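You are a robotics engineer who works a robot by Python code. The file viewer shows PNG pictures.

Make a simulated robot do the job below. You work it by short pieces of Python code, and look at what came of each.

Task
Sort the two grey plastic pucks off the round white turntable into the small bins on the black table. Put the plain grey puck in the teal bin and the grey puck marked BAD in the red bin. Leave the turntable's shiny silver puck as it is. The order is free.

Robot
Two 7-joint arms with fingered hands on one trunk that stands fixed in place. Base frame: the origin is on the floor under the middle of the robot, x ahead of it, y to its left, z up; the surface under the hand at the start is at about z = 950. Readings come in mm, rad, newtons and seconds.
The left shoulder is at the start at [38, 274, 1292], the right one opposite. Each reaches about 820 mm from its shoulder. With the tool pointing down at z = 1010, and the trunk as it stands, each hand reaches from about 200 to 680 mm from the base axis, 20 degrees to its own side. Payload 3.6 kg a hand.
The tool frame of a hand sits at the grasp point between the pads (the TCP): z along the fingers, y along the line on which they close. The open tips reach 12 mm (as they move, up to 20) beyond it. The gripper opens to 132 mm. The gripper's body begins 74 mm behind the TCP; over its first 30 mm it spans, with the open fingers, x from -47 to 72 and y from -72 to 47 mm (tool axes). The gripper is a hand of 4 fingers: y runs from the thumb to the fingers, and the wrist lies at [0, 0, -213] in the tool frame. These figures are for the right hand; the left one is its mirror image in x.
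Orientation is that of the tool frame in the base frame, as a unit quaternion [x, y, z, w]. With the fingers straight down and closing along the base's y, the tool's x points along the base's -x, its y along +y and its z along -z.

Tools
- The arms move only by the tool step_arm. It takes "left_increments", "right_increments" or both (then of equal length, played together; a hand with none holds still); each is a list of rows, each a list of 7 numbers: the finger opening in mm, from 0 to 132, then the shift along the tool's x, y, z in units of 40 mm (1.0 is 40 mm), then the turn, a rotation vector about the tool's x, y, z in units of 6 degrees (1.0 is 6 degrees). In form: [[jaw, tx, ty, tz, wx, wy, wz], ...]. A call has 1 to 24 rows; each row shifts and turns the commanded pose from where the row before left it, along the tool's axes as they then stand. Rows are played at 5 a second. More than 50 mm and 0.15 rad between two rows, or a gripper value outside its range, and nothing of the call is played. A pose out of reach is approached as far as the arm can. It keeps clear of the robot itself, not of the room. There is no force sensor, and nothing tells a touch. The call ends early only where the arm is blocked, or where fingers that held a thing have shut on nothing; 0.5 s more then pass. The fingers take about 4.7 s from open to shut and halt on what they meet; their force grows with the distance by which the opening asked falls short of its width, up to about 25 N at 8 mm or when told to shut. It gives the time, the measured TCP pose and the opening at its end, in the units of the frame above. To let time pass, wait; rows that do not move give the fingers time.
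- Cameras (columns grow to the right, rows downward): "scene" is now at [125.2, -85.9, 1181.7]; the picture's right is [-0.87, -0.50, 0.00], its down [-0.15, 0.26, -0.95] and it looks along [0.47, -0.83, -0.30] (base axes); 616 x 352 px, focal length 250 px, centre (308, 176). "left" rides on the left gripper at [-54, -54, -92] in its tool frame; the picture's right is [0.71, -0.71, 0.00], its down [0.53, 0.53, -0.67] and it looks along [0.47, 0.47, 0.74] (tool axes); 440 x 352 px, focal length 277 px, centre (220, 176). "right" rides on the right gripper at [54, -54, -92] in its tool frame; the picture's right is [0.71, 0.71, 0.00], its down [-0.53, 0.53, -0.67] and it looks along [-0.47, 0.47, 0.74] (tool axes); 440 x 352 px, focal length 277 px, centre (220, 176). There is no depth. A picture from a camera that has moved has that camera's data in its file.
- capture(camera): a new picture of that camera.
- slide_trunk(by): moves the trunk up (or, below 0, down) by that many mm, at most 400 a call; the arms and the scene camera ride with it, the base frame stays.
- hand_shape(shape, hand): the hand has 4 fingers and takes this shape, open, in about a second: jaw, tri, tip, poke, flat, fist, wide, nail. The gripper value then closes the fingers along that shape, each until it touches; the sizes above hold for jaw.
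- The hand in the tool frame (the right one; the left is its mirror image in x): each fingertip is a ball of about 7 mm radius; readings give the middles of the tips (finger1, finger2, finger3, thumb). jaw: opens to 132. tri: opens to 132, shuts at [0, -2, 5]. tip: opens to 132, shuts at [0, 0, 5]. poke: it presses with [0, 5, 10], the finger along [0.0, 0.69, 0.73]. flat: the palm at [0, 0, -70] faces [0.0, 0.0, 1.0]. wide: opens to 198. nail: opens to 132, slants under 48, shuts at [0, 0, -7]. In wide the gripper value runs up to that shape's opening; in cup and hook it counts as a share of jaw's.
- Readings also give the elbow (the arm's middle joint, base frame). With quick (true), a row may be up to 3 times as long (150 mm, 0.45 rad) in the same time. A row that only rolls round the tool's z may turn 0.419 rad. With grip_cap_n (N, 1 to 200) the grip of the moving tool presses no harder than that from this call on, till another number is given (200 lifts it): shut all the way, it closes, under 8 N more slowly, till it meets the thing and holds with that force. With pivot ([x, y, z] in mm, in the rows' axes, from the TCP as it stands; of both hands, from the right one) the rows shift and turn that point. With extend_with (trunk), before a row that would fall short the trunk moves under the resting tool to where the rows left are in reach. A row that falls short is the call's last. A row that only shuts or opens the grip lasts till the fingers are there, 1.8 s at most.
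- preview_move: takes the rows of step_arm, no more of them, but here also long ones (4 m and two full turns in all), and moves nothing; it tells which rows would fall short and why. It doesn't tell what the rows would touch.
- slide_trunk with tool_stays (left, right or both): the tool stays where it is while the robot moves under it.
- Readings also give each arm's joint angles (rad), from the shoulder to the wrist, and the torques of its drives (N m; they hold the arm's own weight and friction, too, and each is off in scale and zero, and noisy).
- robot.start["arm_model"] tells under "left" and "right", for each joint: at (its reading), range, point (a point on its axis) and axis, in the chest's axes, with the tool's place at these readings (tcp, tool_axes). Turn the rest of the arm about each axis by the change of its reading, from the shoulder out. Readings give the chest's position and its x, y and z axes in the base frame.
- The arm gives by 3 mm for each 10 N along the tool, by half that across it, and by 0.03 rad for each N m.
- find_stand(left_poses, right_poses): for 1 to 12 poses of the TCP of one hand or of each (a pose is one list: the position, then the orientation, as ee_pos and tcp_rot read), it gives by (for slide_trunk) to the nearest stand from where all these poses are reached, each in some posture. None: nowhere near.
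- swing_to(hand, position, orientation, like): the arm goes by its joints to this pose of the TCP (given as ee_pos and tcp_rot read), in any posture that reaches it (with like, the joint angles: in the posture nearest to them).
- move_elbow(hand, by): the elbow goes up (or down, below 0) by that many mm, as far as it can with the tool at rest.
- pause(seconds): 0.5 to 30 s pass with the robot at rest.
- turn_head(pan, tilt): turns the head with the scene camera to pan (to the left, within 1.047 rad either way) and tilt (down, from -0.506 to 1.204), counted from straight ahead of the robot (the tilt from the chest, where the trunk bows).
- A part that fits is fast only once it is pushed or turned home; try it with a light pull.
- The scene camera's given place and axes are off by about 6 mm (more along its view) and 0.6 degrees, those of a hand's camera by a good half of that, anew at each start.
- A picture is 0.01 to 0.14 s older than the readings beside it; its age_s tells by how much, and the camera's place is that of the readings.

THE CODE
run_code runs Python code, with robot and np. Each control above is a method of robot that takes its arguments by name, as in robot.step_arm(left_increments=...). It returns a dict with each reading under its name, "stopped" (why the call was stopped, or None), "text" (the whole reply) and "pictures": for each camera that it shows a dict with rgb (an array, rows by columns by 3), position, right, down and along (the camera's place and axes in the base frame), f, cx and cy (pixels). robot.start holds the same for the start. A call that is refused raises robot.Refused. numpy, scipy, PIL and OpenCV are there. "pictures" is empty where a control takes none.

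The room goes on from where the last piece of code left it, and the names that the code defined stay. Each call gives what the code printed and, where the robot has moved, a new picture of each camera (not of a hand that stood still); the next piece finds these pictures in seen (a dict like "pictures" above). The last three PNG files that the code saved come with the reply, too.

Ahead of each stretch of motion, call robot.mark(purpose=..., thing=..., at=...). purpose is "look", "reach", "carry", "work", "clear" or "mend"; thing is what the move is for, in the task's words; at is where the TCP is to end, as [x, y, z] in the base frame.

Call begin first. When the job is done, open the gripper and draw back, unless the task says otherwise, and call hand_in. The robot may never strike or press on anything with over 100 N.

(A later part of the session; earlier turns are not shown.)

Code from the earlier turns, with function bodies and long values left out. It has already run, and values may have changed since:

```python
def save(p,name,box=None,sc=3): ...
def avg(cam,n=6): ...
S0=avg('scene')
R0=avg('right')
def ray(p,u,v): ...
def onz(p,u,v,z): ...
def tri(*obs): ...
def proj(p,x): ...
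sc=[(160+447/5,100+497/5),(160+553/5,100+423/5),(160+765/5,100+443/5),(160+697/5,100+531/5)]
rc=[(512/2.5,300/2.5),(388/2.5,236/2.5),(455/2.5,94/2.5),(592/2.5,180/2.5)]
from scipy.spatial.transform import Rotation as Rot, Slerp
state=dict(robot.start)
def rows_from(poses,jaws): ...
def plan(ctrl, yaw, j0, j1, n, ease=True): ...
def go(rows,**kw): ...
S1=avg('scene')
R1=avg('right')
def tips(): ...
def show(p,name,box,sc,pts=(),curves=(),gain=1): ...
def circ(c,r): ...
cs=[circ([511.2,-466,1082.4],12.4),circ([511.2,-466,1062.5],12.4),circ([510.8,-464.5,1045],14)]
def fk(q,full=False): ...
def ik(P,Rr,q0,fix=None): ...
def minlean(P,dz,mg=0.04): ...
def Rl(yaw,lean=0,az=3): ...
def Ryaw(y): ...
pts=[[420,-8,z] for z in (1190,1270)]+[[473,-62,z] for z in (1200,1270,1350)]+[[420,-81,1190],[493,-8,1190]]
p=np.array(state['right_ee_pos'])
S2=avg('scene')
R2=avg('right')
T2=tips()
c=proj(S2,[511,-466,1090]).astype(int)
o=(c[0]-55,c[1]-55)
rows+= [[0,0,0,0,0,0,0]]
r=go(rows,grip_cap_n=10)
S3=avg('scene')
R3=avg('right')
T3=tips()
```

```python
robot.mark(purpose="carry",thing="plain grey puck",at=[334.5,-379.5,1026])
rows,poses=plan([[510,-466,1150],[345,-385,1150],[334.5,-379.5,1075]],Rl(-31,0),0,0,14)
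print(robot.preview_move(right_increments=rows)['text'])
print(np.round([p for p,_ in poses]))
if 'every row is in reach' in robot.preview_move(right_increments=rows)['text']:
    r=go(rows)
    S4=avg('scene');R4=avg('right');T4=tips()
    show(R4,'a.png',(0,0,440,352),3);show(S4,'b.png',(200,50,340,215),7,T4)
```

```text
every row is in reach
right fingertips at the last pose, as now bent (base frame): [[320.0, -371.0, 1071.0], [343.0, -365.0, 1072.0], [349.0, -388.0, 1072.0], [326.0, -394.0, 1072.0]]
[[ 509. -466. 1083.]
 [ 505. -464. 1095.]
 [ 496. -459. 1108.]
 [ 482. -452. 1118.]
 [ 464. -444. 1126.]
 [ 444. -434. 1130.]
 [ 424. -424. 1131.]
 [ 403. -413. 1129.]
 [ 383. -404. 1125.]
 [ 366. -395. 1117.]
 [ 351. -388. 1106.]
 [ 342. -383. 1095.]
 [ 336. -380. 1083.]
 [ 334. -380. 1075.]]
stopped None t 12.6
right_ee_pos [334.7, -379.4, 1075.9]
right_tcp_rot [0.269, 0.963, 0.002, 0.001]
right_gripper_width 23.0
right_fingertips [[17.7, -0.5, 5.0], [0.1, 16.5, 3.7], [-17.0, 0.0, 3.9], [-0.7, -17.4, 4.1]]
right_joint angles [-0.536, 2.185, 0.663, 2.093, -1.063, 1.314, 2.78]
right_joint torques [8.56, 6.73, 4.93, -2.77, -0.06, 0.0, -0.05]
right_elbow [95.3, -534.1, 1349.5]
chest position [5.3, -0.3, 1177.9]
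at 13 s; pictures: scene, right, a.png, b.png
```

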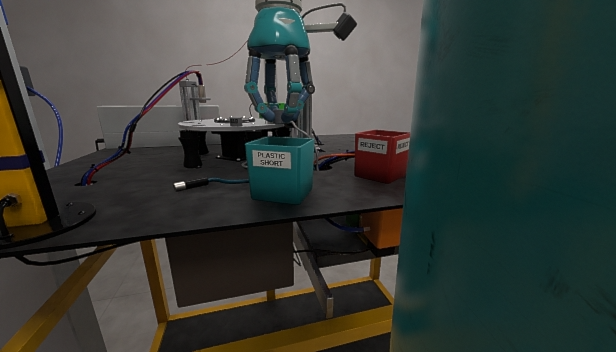

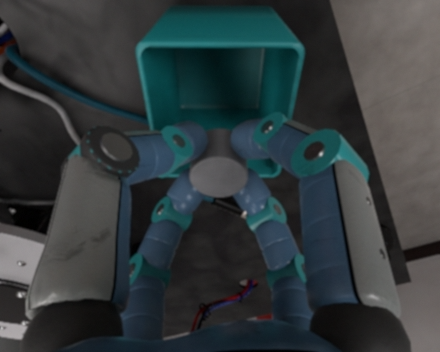

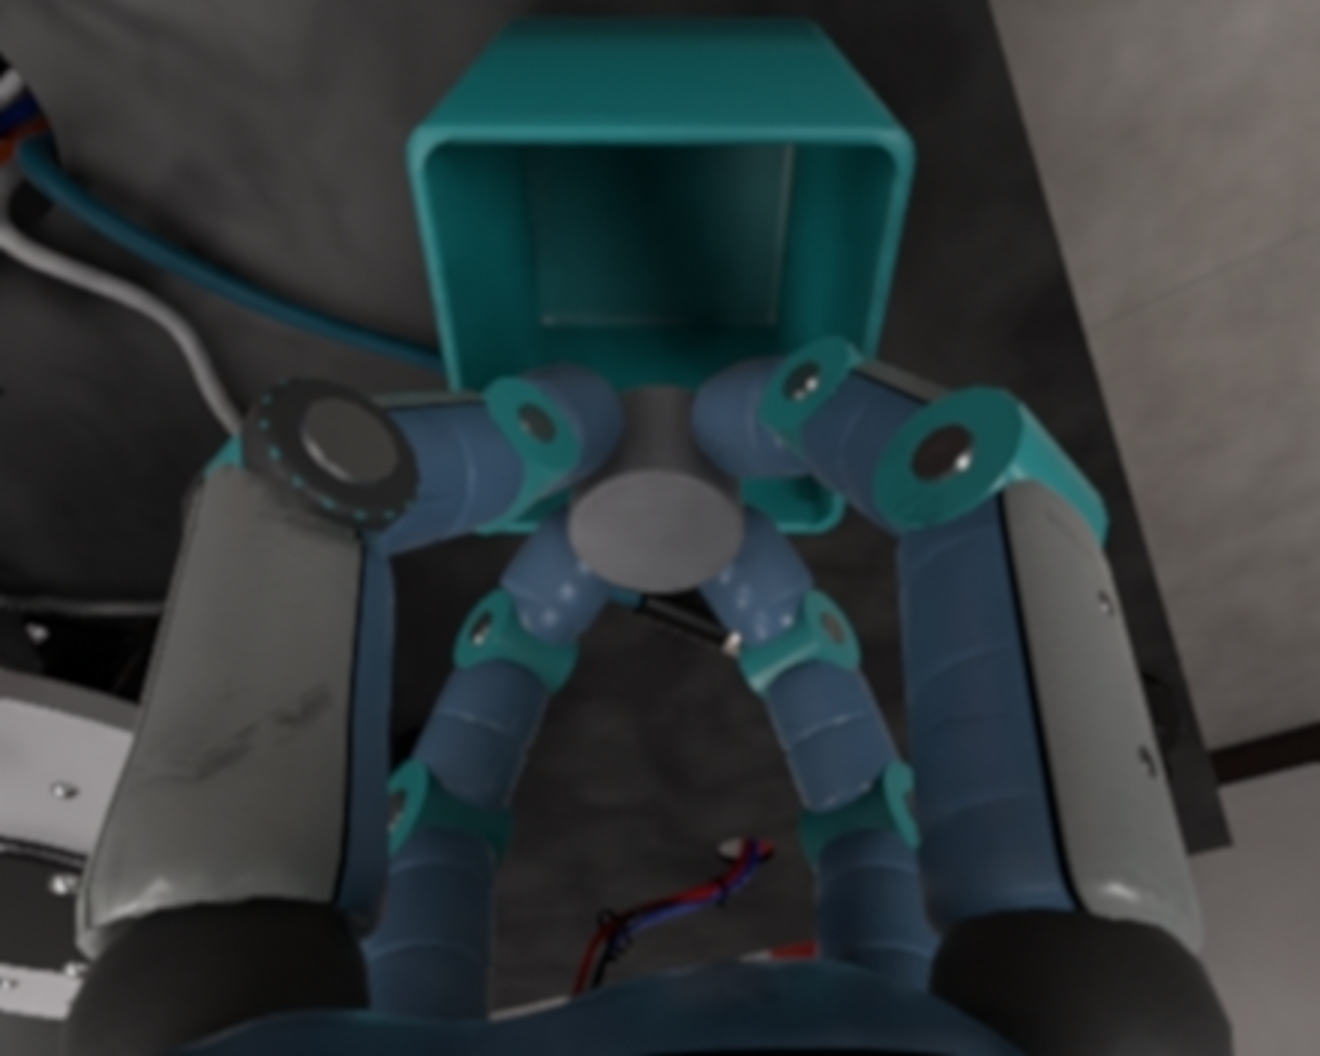

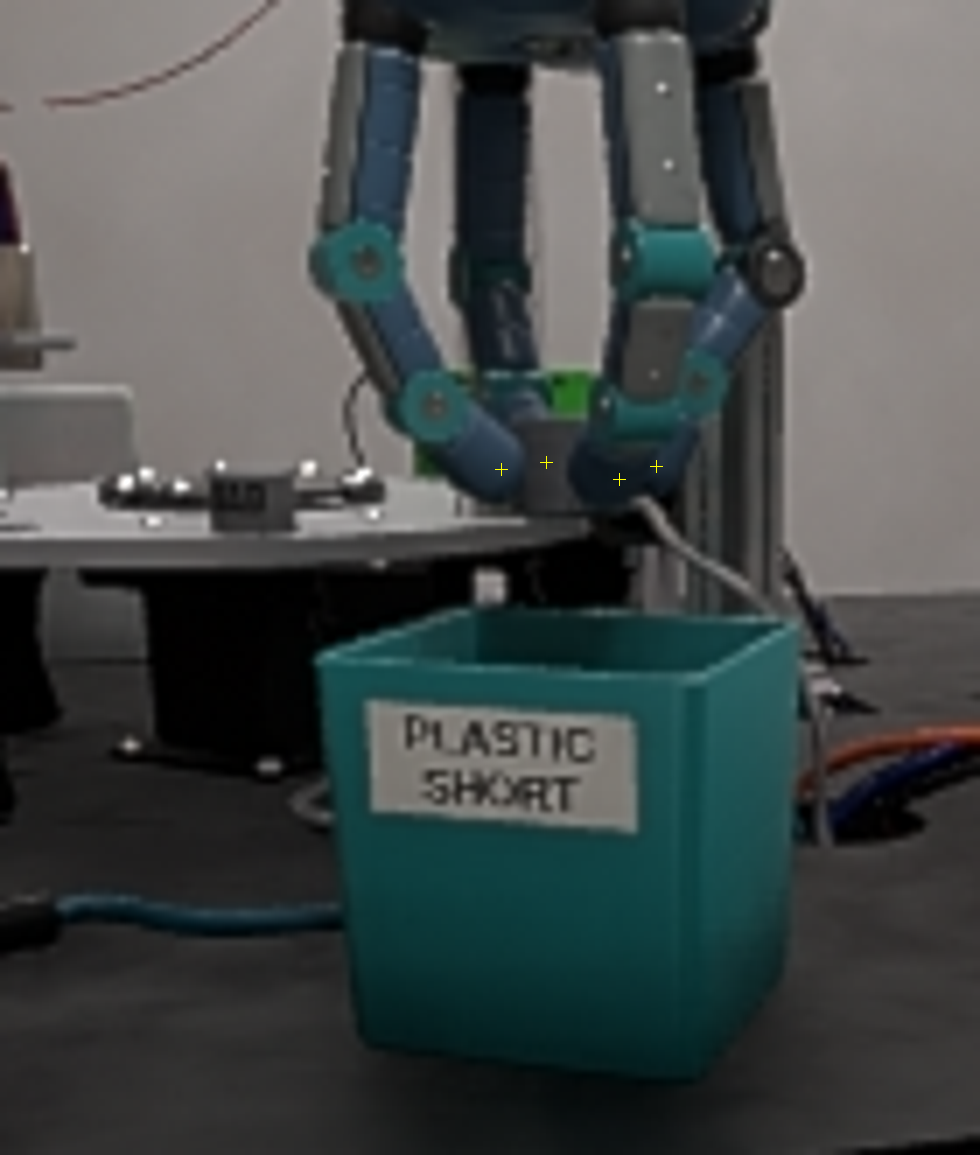

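```python
s4=lambda u,v:(S4,200+u/7,50+v/7)
print(tri(s4(697,677),(R4,903/3,138/3),(R0,*rc[3])))
print(tri(s4(793,620),(R4,420/3,138/3),(R0,*rc[2])))
print(tri(s4(322,655),(R4,832/3,522/3),(R0,*rc[0])))
for z in (1036,1038,1040):
    inner=np.array([onz(R4,u/3,v/3,z) for u,v in [(421,142),(901,141),(830,522),(483,521)]])
    print(z,inner.mean(0).round(1),np.linalg.norm(inner-np.roll(inner,1,0),axis=1).round(1))
print('floor',tri((R4,545/3,322/3),(R0,432/2.5,182/2.5)),tri((R4,775/3,322/3),(R0,514/2.5,222/2.5)))
print('foot',tri((R4,812/3,22/3),s4(700,1078)))
print('alu post',tri((S1,150+773/5,10+591/5),(S3,304.5,90.5)))
show(S3,'a.png',(280,80,420,200),8);show(S1,'b.png',(280,115,420,235),8)
```

```text
(array([ 288.9, -353.3, 1037.5]), [2.3, 1.4, 2.4])
(array([ 306.7, -424. , 1037. ]), [3.3, 0.4, 3.0])
(array([ 363.6, -335.4, 1037.7]), [1.5, 0.9, 1.1])
1036 [ 336.1 -380.6 1036. ] [76.3 72.2 76.8 73.6]
1038 [ 334.9 -380.9 1038. ] [75.1 71.1 75.7 72.5]
1040 [ 333.7 -381.2 1040. ] [74.  70.  74.5 71.4]
floor (array([ 359.1, -401.5,  991.3]), [1.8, 1.8]) (array([ 348.3, -349.2,  983.7]), [0.9, 0.9])
foot (array([ 291.6, -356.2,  957.7]), [1.6, 1.6])
alu post (array([ 431.8, -603.6, 1114.2]), [0.3, 0.3])
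at 13 s; pictures: a.png, b.png
```

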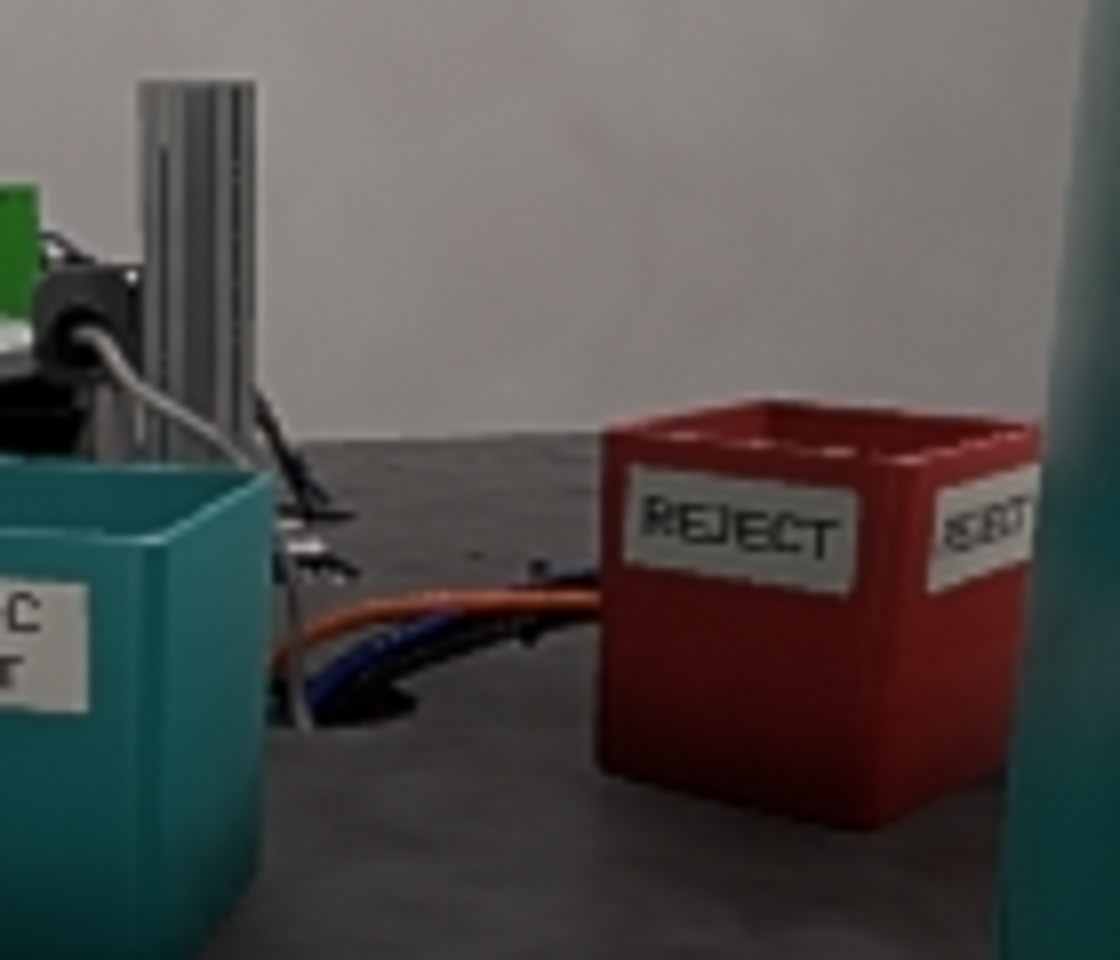

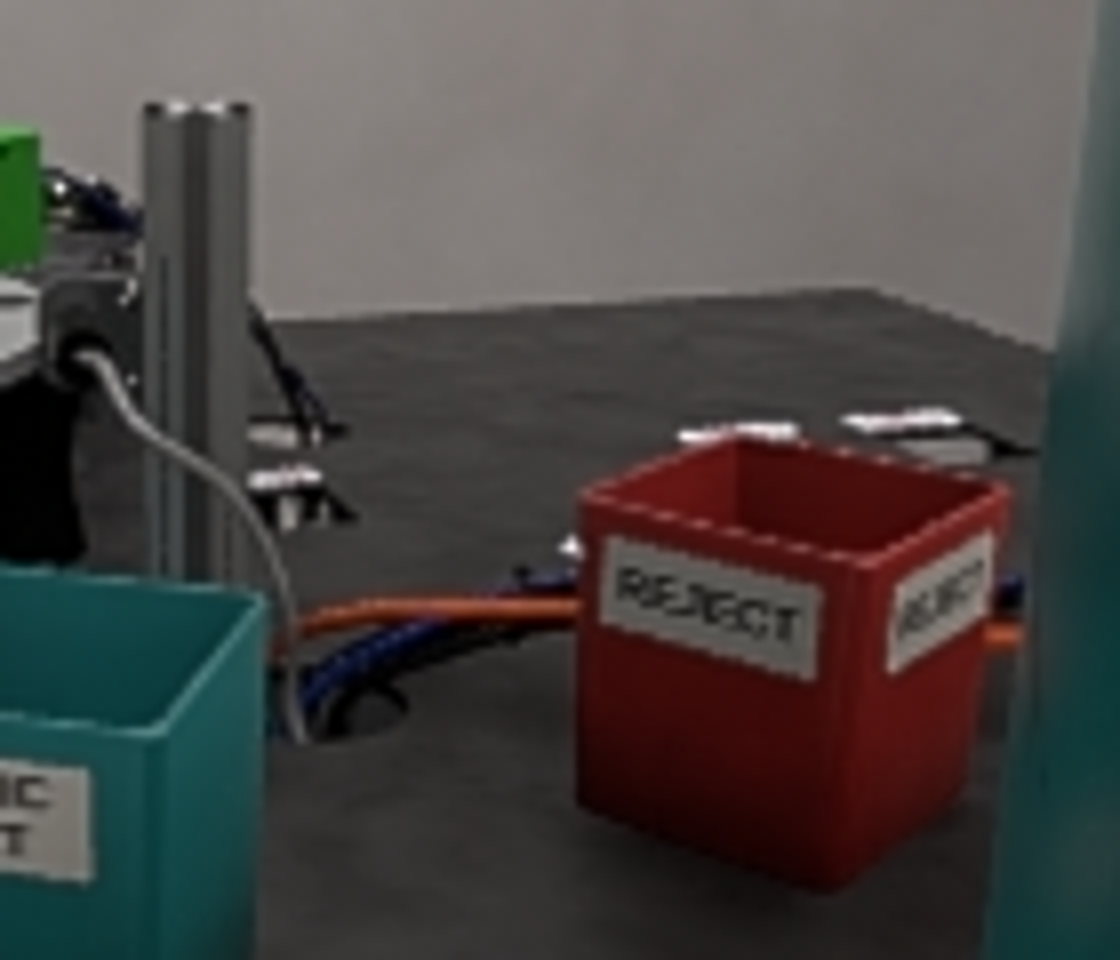

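```python
robot.mark(purpose="carry",thing="plain grey puck",at=[335,-380.3,1025])
rows,poses=plan([[335,-380.3,1025]],Rl(-31,0),0,0,5)
r=go(rows)
if np.linalg.norm(np.array(state['right_ee_pos'])-[335,-380.3,1025])<5:
    robot.mark(purpose="clear",thing="plain grey puck",at=[335,-380.3,1025])
    r=go([[30,0,0,0,0,0,0]])
S5=avg('scene');R5=avg('right');T5=tips()
show(R5,'a.png',(80,40,360,280),4,gain=1.5);show(S5,'b.png',(200,80,340,215),7)
```

```text
stopped None t 13.9
right_ee_pos [335.0, -380.1, 1024.5]
right_tcp_rot [0.265, 0.964, -0.001, -0.003]
right_gripper_width 23.0
right_fingertips [[17.7, -0.5, 5.0], [0.1, 16.5, 3.7], [-17.0, 0.0, 3.9], [-0.7, -17.4, 4.1]]
right_joint angles [-0.644, 2.238, 0.599, 2.129, -1.133, 1.145, 2.787]
right_joint torques [9.11, 7.05, 4.68, -2.36, 0.09, -0.04, -0.06]
right_elbow [111.7, -529.3, 1349.4]
chest position [5.3, -0.4, 1177.9]
stopped None t 15.2
right_ee_pos [335.3, -380.0, 1024.8]
right_tcp_rot [0.265, 0.964, -0.001, -0.003]
right_gripper_width 30.1
right_fingertips [[21.0, -0.3, 4.8], [0.3, 21.3, 5.8], [-20.8, -0.2, 5.3], [-0.4, -20.8, 5.3]]
right_joint angles [-0.644, 2.238, 0.599, 2.129, -1.131, 1.145, 2.787]
right_joint torques [9.8, 5.75, 4.58, -2.18, -0.01, 0.02, 0.0]
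right_elbow [111.7, -529.3, 1349.4]
chest position [5.3, -0.4, 1177.9]
at 15 s; pictures: scene, right, a.png, b.png
```

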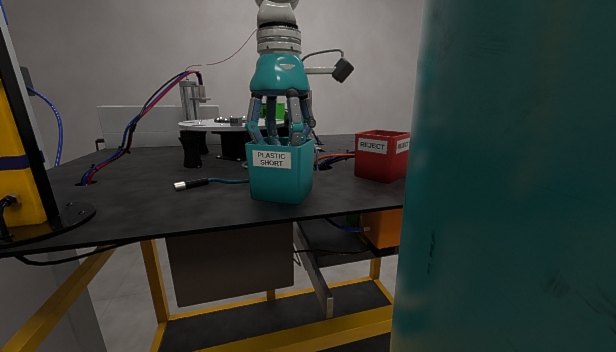

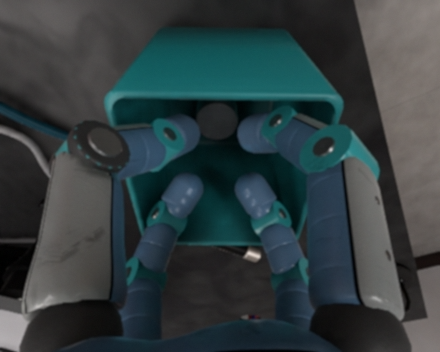

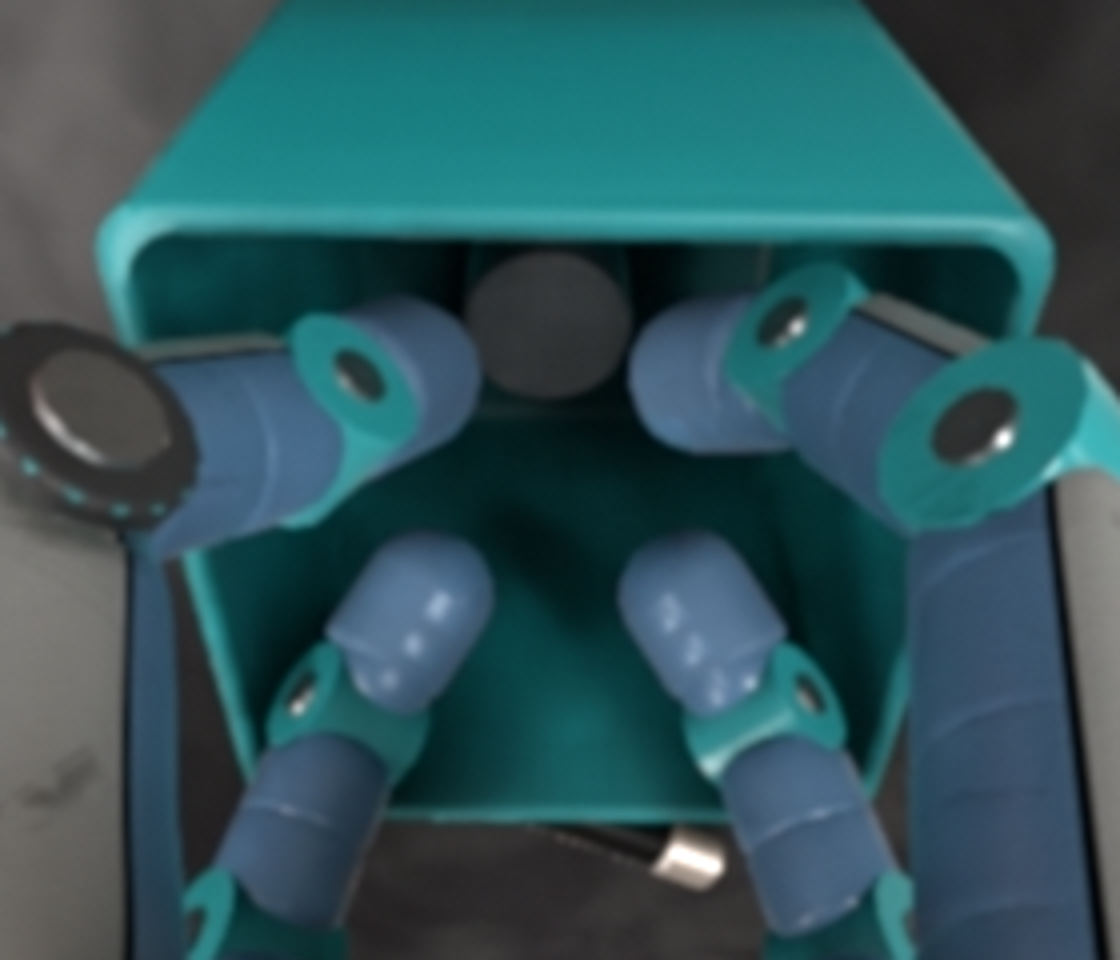

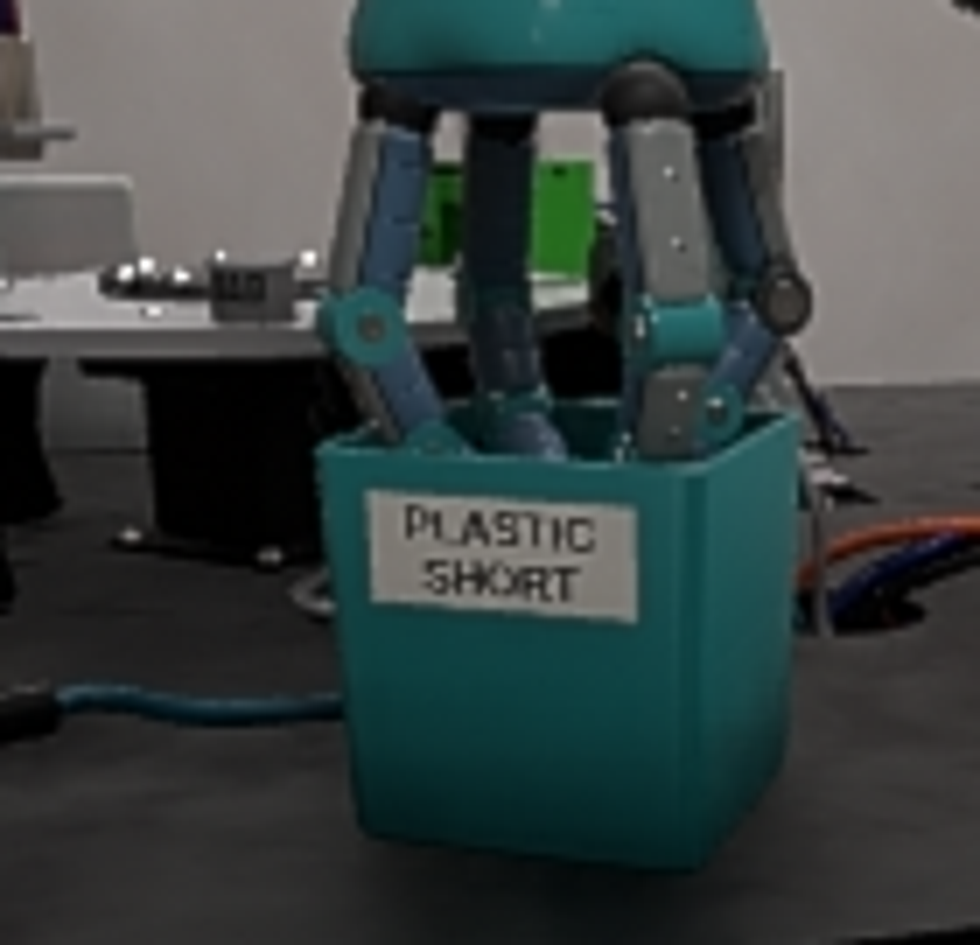

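```python
robot.mark(purpose="clear",thing="plain grey puck",at=[335,-380,1062])
rows,poses=plan([[335.3,-380,1062]],Rl(-31,0),30,30,3,ease=False)
r=go(rows)
robot.mark(purpose="reach",thing="grey puck marked BAD",at=[510.3,-465,1060])
rows,poses=plan([[350,-387,1130],[510,-465,1160],[510.3,-465,1065]],Rl(-42,5.5),30,46,14)
print(np.round([p for p,_ in poses]))
t=robot.preview_move(right_increments=rows)['text'];print(t)
if 'every row is in reach' in t:
    r=go(rows)
    S6=avg('scene');R6=avg('right');T6=tips();print(T6)
    show(R6,'a.png',(110,80,330,256),6,T6,[circ([511.9,-465,1060],12.3)]);show(S6,'b.png',(c[0]-55,c[1]-50,c[0]+55,c[1]+40),11,T6)
```

```text
stopped None t 16.2
right_ee_pos [333.7, -380.9, 1062.3]
right_tcp_rot [0.265, 0.964, 0.003, 0.0]
right_gripper_width 30.4
right_fingertips [[21.0, -0.3, 4.8], [0.3, 21.3, 5.8], [-20.8, -0.2, 5.3], [-0.4, -20.8, 5.3]]
right_joint angles [-0.538, 2.197, 0.62, 2.108, -1.075, 1.265, 2.77]
right_joint torques [8.89, 7.19, 4.8, -2.02, -0.02, 0.02, 0.01]
right_elbow [98.7, -533.7, 1348.1]
chest position [5.2, -0.3, 1177.9]
[[ 336. -382. 1070.]
 [ 343. -385. 1082.]
 [ 353. -390. 1093.]
 [ 368. -396. 1104.]
 [ 385. -405. 1114.]
 [ 405. -414. 1121.]
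 [ 426. -424. 1125.]
 [ 448. -435. 1125.]
 [ 468. -445. 1121.]
 [ 486. -453. 1113.]
 [ 500. -460. 1101.]
 [ 507. -463. 1086.]
 [ 510. -465. 1074.]
 [ 510. -465. 1065.]]
every row is in reach
right fingertips at the last pose, as now bent (base frame): [[496.0, -452.0, 1059.0], [525.0, -450.0, 1062.0], [527.0, -480.0, 1062.0], [497.0, -481.0, 1059.0]]
stopped None t 19.5
right_ee_pos [511.2, -467.1, 1065.7]
right_tcp_rot [0.36, 0.932, 0.019, 0.046]
right_gripper_width 46.5
right_fingertips [[29.6, -0.2, 4.4], [-0.4, 29.1, 4.4], [-29.7, -0.6, 4.9], [0.6, -29.3, 5.3]]
right_joint angles [-1.044, 2.56, 0.782, 1.225, -0.838, 1.199, 2.405]
right_joint torques [17.08, -0.01, 3.79, -3.0, -0.09, -0.09, 0.07]
right_elbow [205.2, -470.7, 1337.0]
chest position [4.8, -0.0, 1177.2]
[[ 489.69551944 -447.3373822  1059.17648458]
 [ 531.39461398 -445.8172631  1063.34358824]
 [ 533.16709277 -487.5007197  1062.9219663 ]
 [ 491.68800811 -488.37406998 1058.37633159]]
at 19 s; pictures: scene, right, a.png, b.png
```

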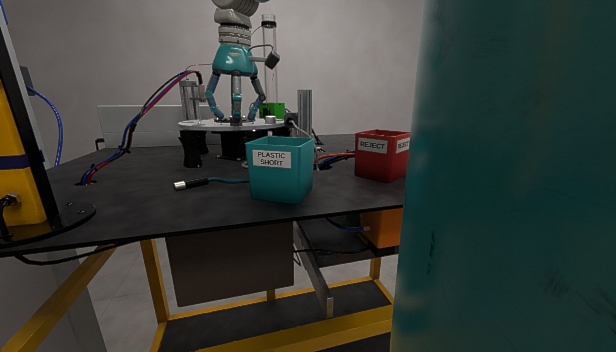

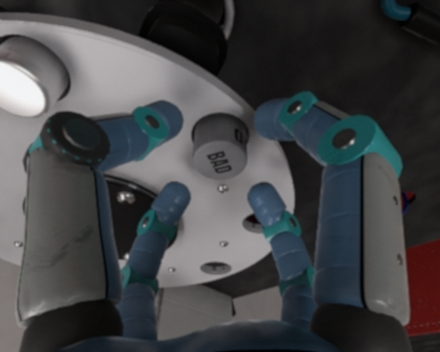

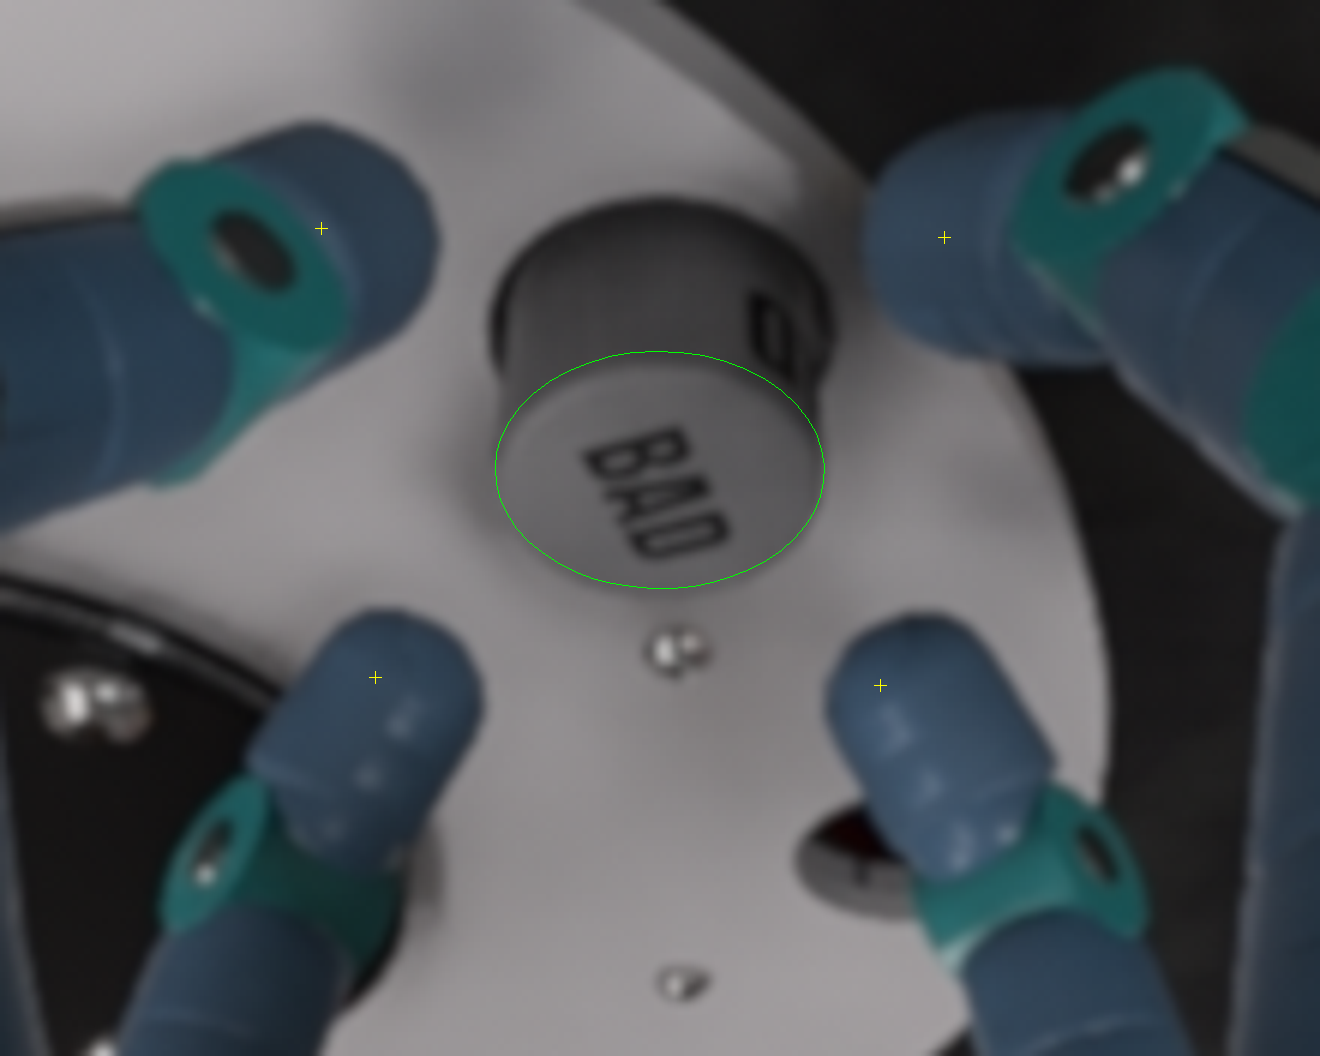

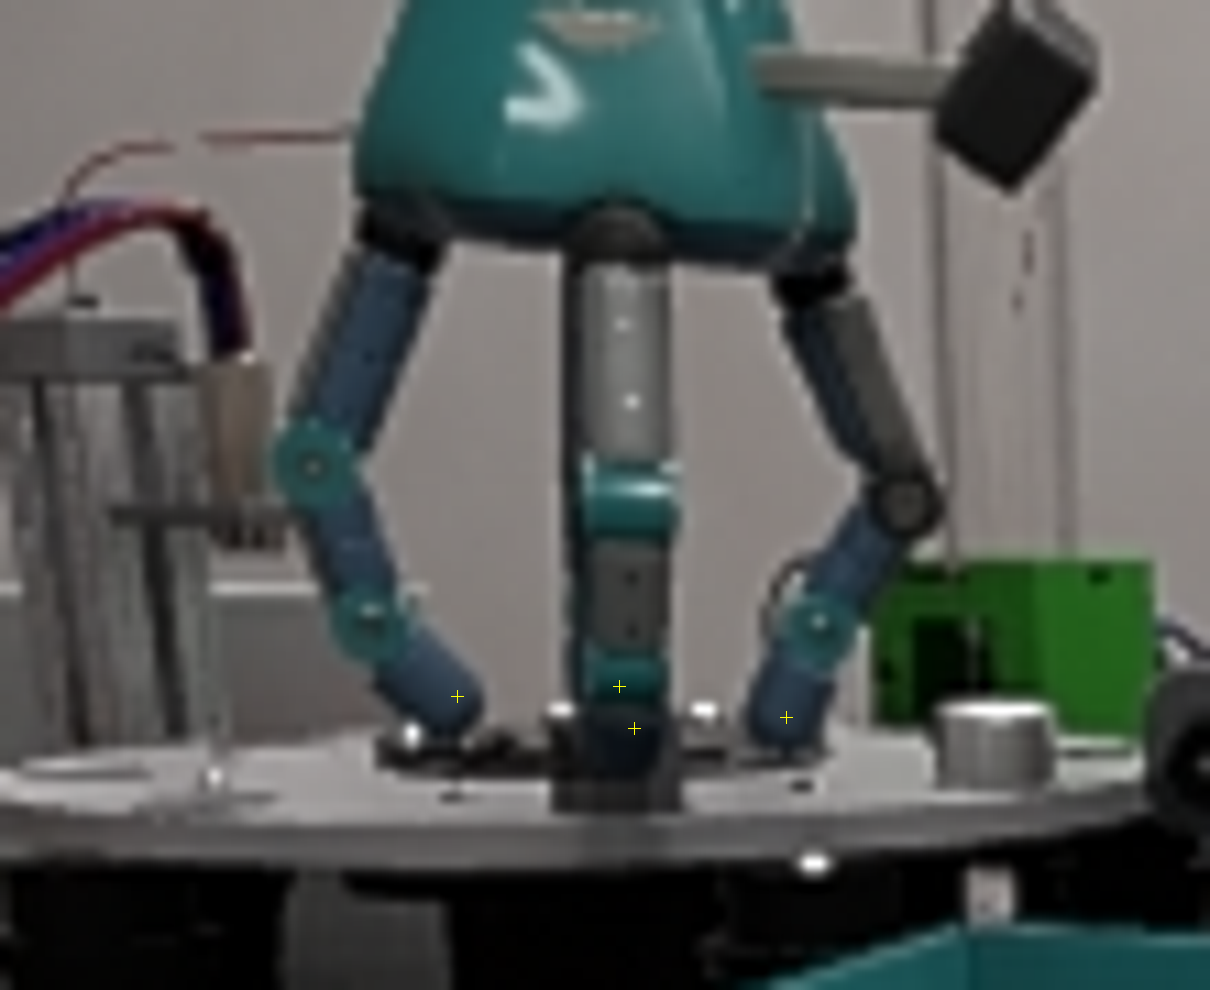

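```python
robot.mark(purpose="reach",thing="grey puck marked BAD",at=[511,-466.3,1058.7])
rows,poses=plan([[511,-466.3,1058.7]],Rl(-42,5.5),46,34,2)
rows+= [[0,0,0,0,0,0,0]]
r=go(rows,grip_cap_n=10)
S7=avg('scene');R7=avg('right');T7=tips();print(T7)
show(R7,'a.png',(110,80,330,256),5,T7);show(S7,'b.png',(c[0]-55,c[1]-50,c[0]+55,c[1]+40),11,T7)
a=lambda u,v:(S1,280+u/8,115+v/8);b=lambda u,v:(S3,280+u/8,80+v/8)
for p,q_ in [((583,494),(604,430)),((738,438),(765,402)),((866,560),(900,463))]: print(tri(a(*p),b(*q_)))
red=np.array([onz(*a(u,v),1038.5) for u,v in [(583,494),(738,438),(1008,487),(866,560)]]);print(red,red.mean(0))
teal=np.array([onz(S0,u,v,1038.5) for u,v in sc]);print(teal,teal.mean(0))
```

```text
stopped None t 21.7
right_ee_pos [511.7, -463.7, 1058.5]
right_tcp_rot [0.361, 0.932, 0.017, 0.04]
right_gripper_width 24.6
right_fingertips [[16.5, 0.2, 3.7], [-0.4, 15.4, 4.4], [-17.7, 0.3, 3.4], [-0.5, -16.8, 5.3]]
right_joint angles [-1.061, 2.571, 0.78, 1.218, -0.827, 1.194, 2.4]
right_joint torques [16.66, 0.41, 3.67, -3.06, -0.01, -0.04, -0.03]
right_elbow [210.4, -468.1, 1335.0]
chest position [4.9, 0.1, 1177.2]
[[ 500.00498025 -452.42573434 1053.79920786]
 [ 522.70946211 -452.57657174 1055.07347292]
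 [ 525.23017304 -475.3932892  1056.23253327]
 [ 501.25548772 -476.43714202 1052.23442929]]
(array([ 283.7, -540.7, 1033.7]), [0.1, 0.1])
(array([ 264.2, -607.8, 1034.4]), [0.1, 0.1])
(array([ 212.4, -526.8, 1033.1]), [0.7, 0.7])
[[ 278.42685916 -526.03139815 1038.5       ]
 [ 260.24540957 -593.2512012  1038.5       ]
 [ 191.11480894 -582.85131777 1038.5       ]
 [ 208.55976294 -511.1367657  1038.5       ]] [ 234.58671015 -553.31767071 1038.5       ]
[[ 371.65720726 -341.29484102 1038.5       ]
 [ 385.79357    -410.00826437 1038.5       ]
 [ 312.28550242 -429.03624098 1038.5       ]
 [ 294.54268981 -357.38753823 1038.5       ]] [ 341.06974237 -384.43172115 1038.5       ]
at 22 s; pictures: scene, right, a.png, b.png
```

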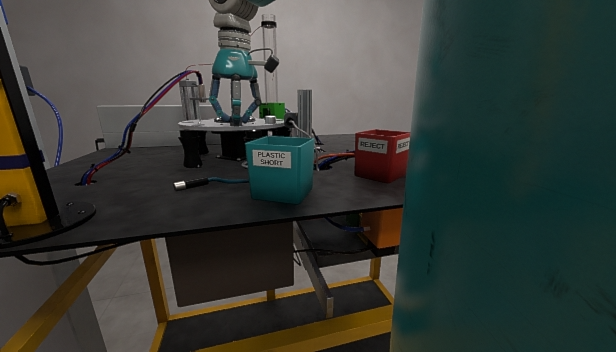

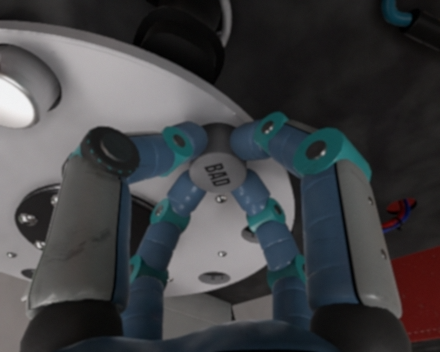

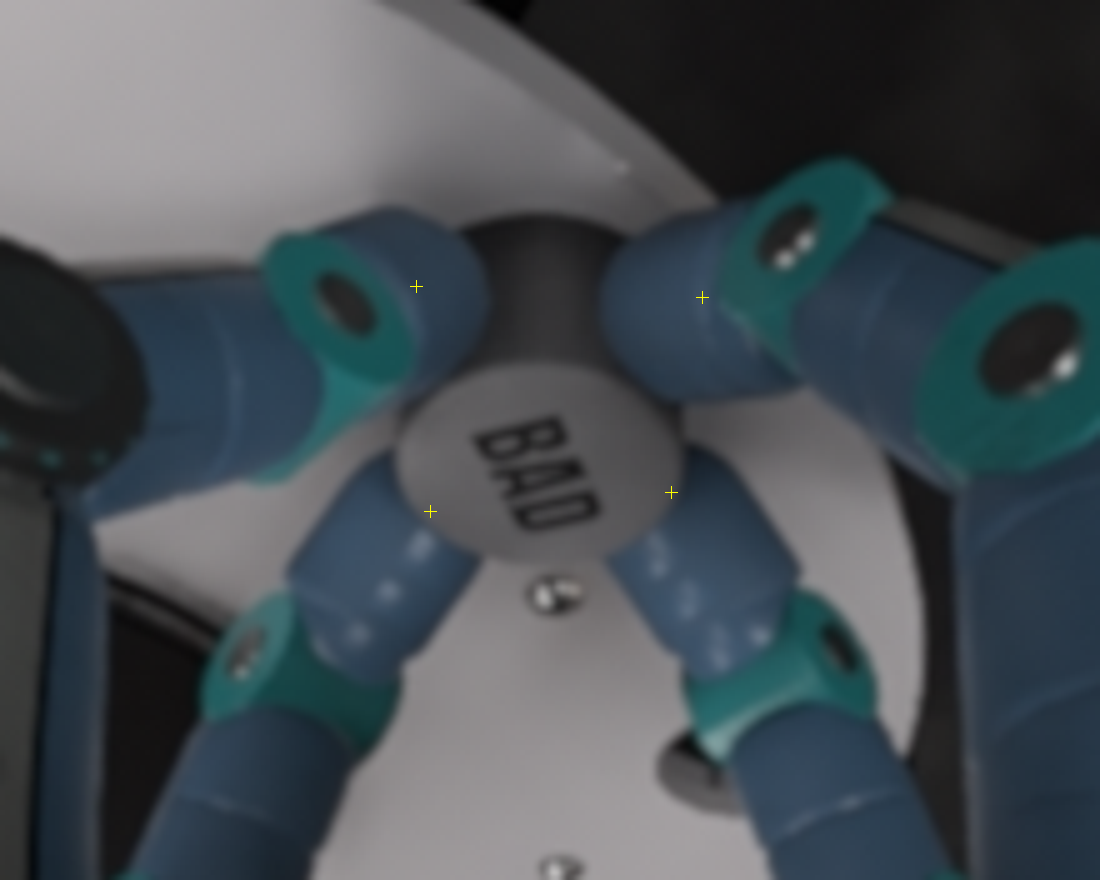

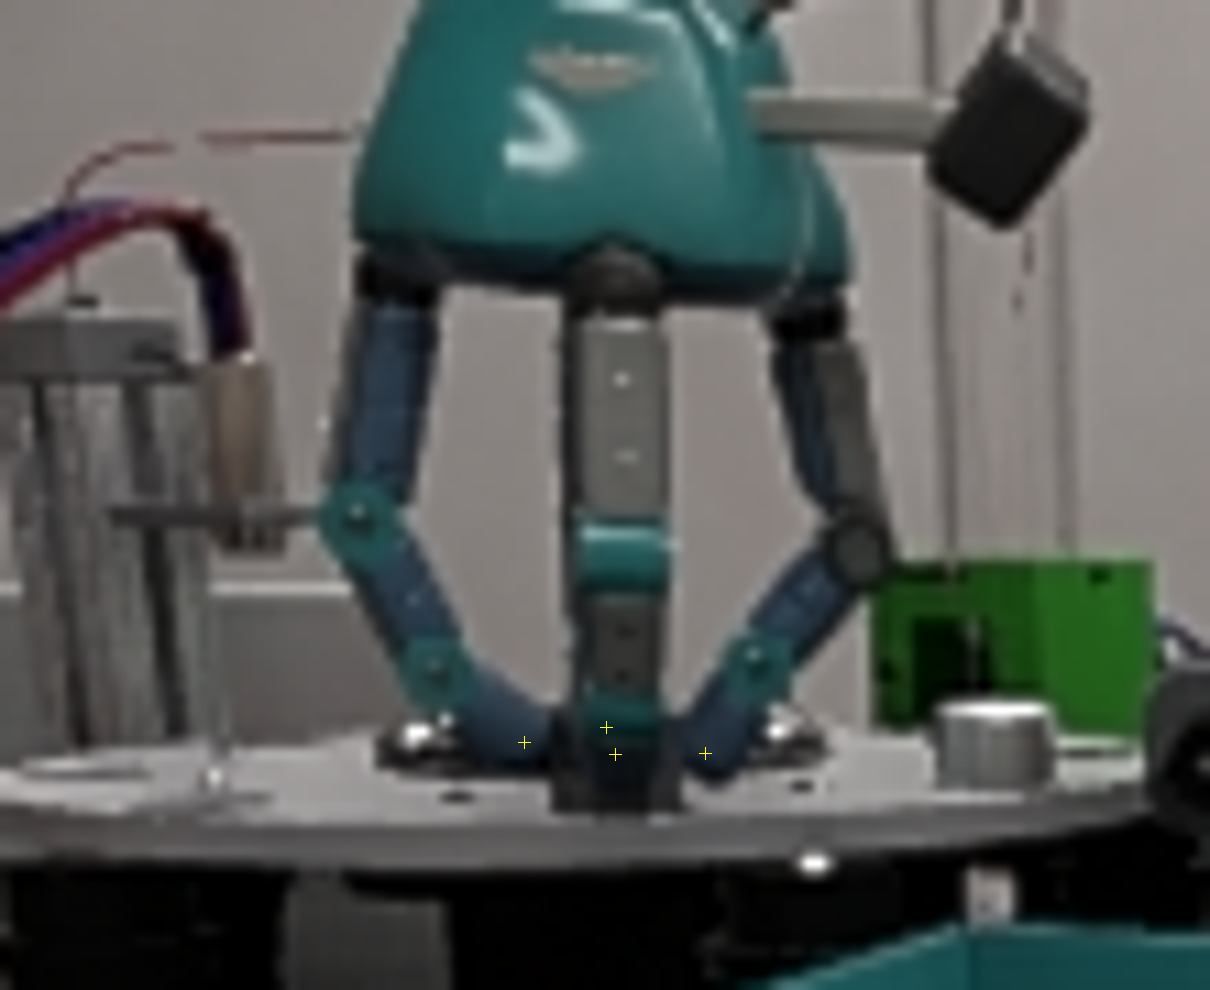

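```python
robot.mark(purpose="carry",thing="grey puck marked BAD",at=[232,-549,1025])
p0=np.array(state['right_ee_pos']);Rn=Rot.from_quat(state['right_tcp_rot'])
up=[(p0+[0,0,d],Rn) for d in (4,10,18)]
keep=dict(state);state['right_ee_pos']=up[-1][0]
_,poses=plan([[p0[0]-3,p0[1],1150],[255,-500,1165],[232,-549,1085]],Rl(-57,0),0,0,16)
state.update(keep)
poses=up+poses;rows=rows_from(poses,[0]*len(poses))
print(np.round([p for p,_ in poses]))
t=robot.preview_move(right_increments=rows)['text'];print(t)
if 'every row is in reach' in t:
    r=go(rows)
    S8=avg('scene');R8=avg('right');T8=tips()
    show(R8,'a.png',(0,0,440,352),3);show(S8,'b.png',(290,60,430,200),7,T8)
```

```text
[[ 512. -464. 1062.]
 [ 512. -464. 1068.]
 [ 512. -464. 1076.]
 [ 510. -464. 1086.]
 [ 503. -465. 1098.]
 [ 489. -467. 1110.]
 [ 470. -470. 1120.]
 [ 448. -474. 1128.]
 [ 423. -479. 1133.]
 [ 397. -484. 1137.]
 [ 370. -490. 1139.]
 [ 343. -497. 1138.]
 [ 317. -504. 1135.]
 [ 293. -512. 1130.]
 [ 272. -520. 1123.]
 [ 255. -529. 1114.]
 [ 242. -537. 1103.]
 [ 235. -544. 1093.]
 [ 232. -549. 1085.]]
every row is in reach
right fingertips at the last pose, as now bent (base frame): [[222.0, -538.0, 1079.0], [244.0, -543.0, 1080.0], [240.0, -566.0, 1079.0], [217.0, -561.0, 1078.0]]
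stopped None t 25.9
right_ee_pos [229.6, -551.8, 1084.3]
right_tcp_rot [0.476, 0.88, 0.0, 0.0]
right_gripper_width 24.6
right_fingertips [[16.5, 0.2, 3.7], [-0.4, 15.4, 4.4], [-17.7, 0.3, 3.4], [-0.2, -17.1, 4.3]]
right_joint angles [-0.799, 1.506, 1.127, 2.032, -1.367, 1.866, 2.803]
right_joint torques [2.64, 10.03, 5.21, -0.82, -0.05, -0.01, -0.03]
right_elbow [-42.8, -587.9, 1208.7]
chest position [5.2, 0.5, 1179.6]
at 26 s; pictures: scene, right, a.png, b.png
```

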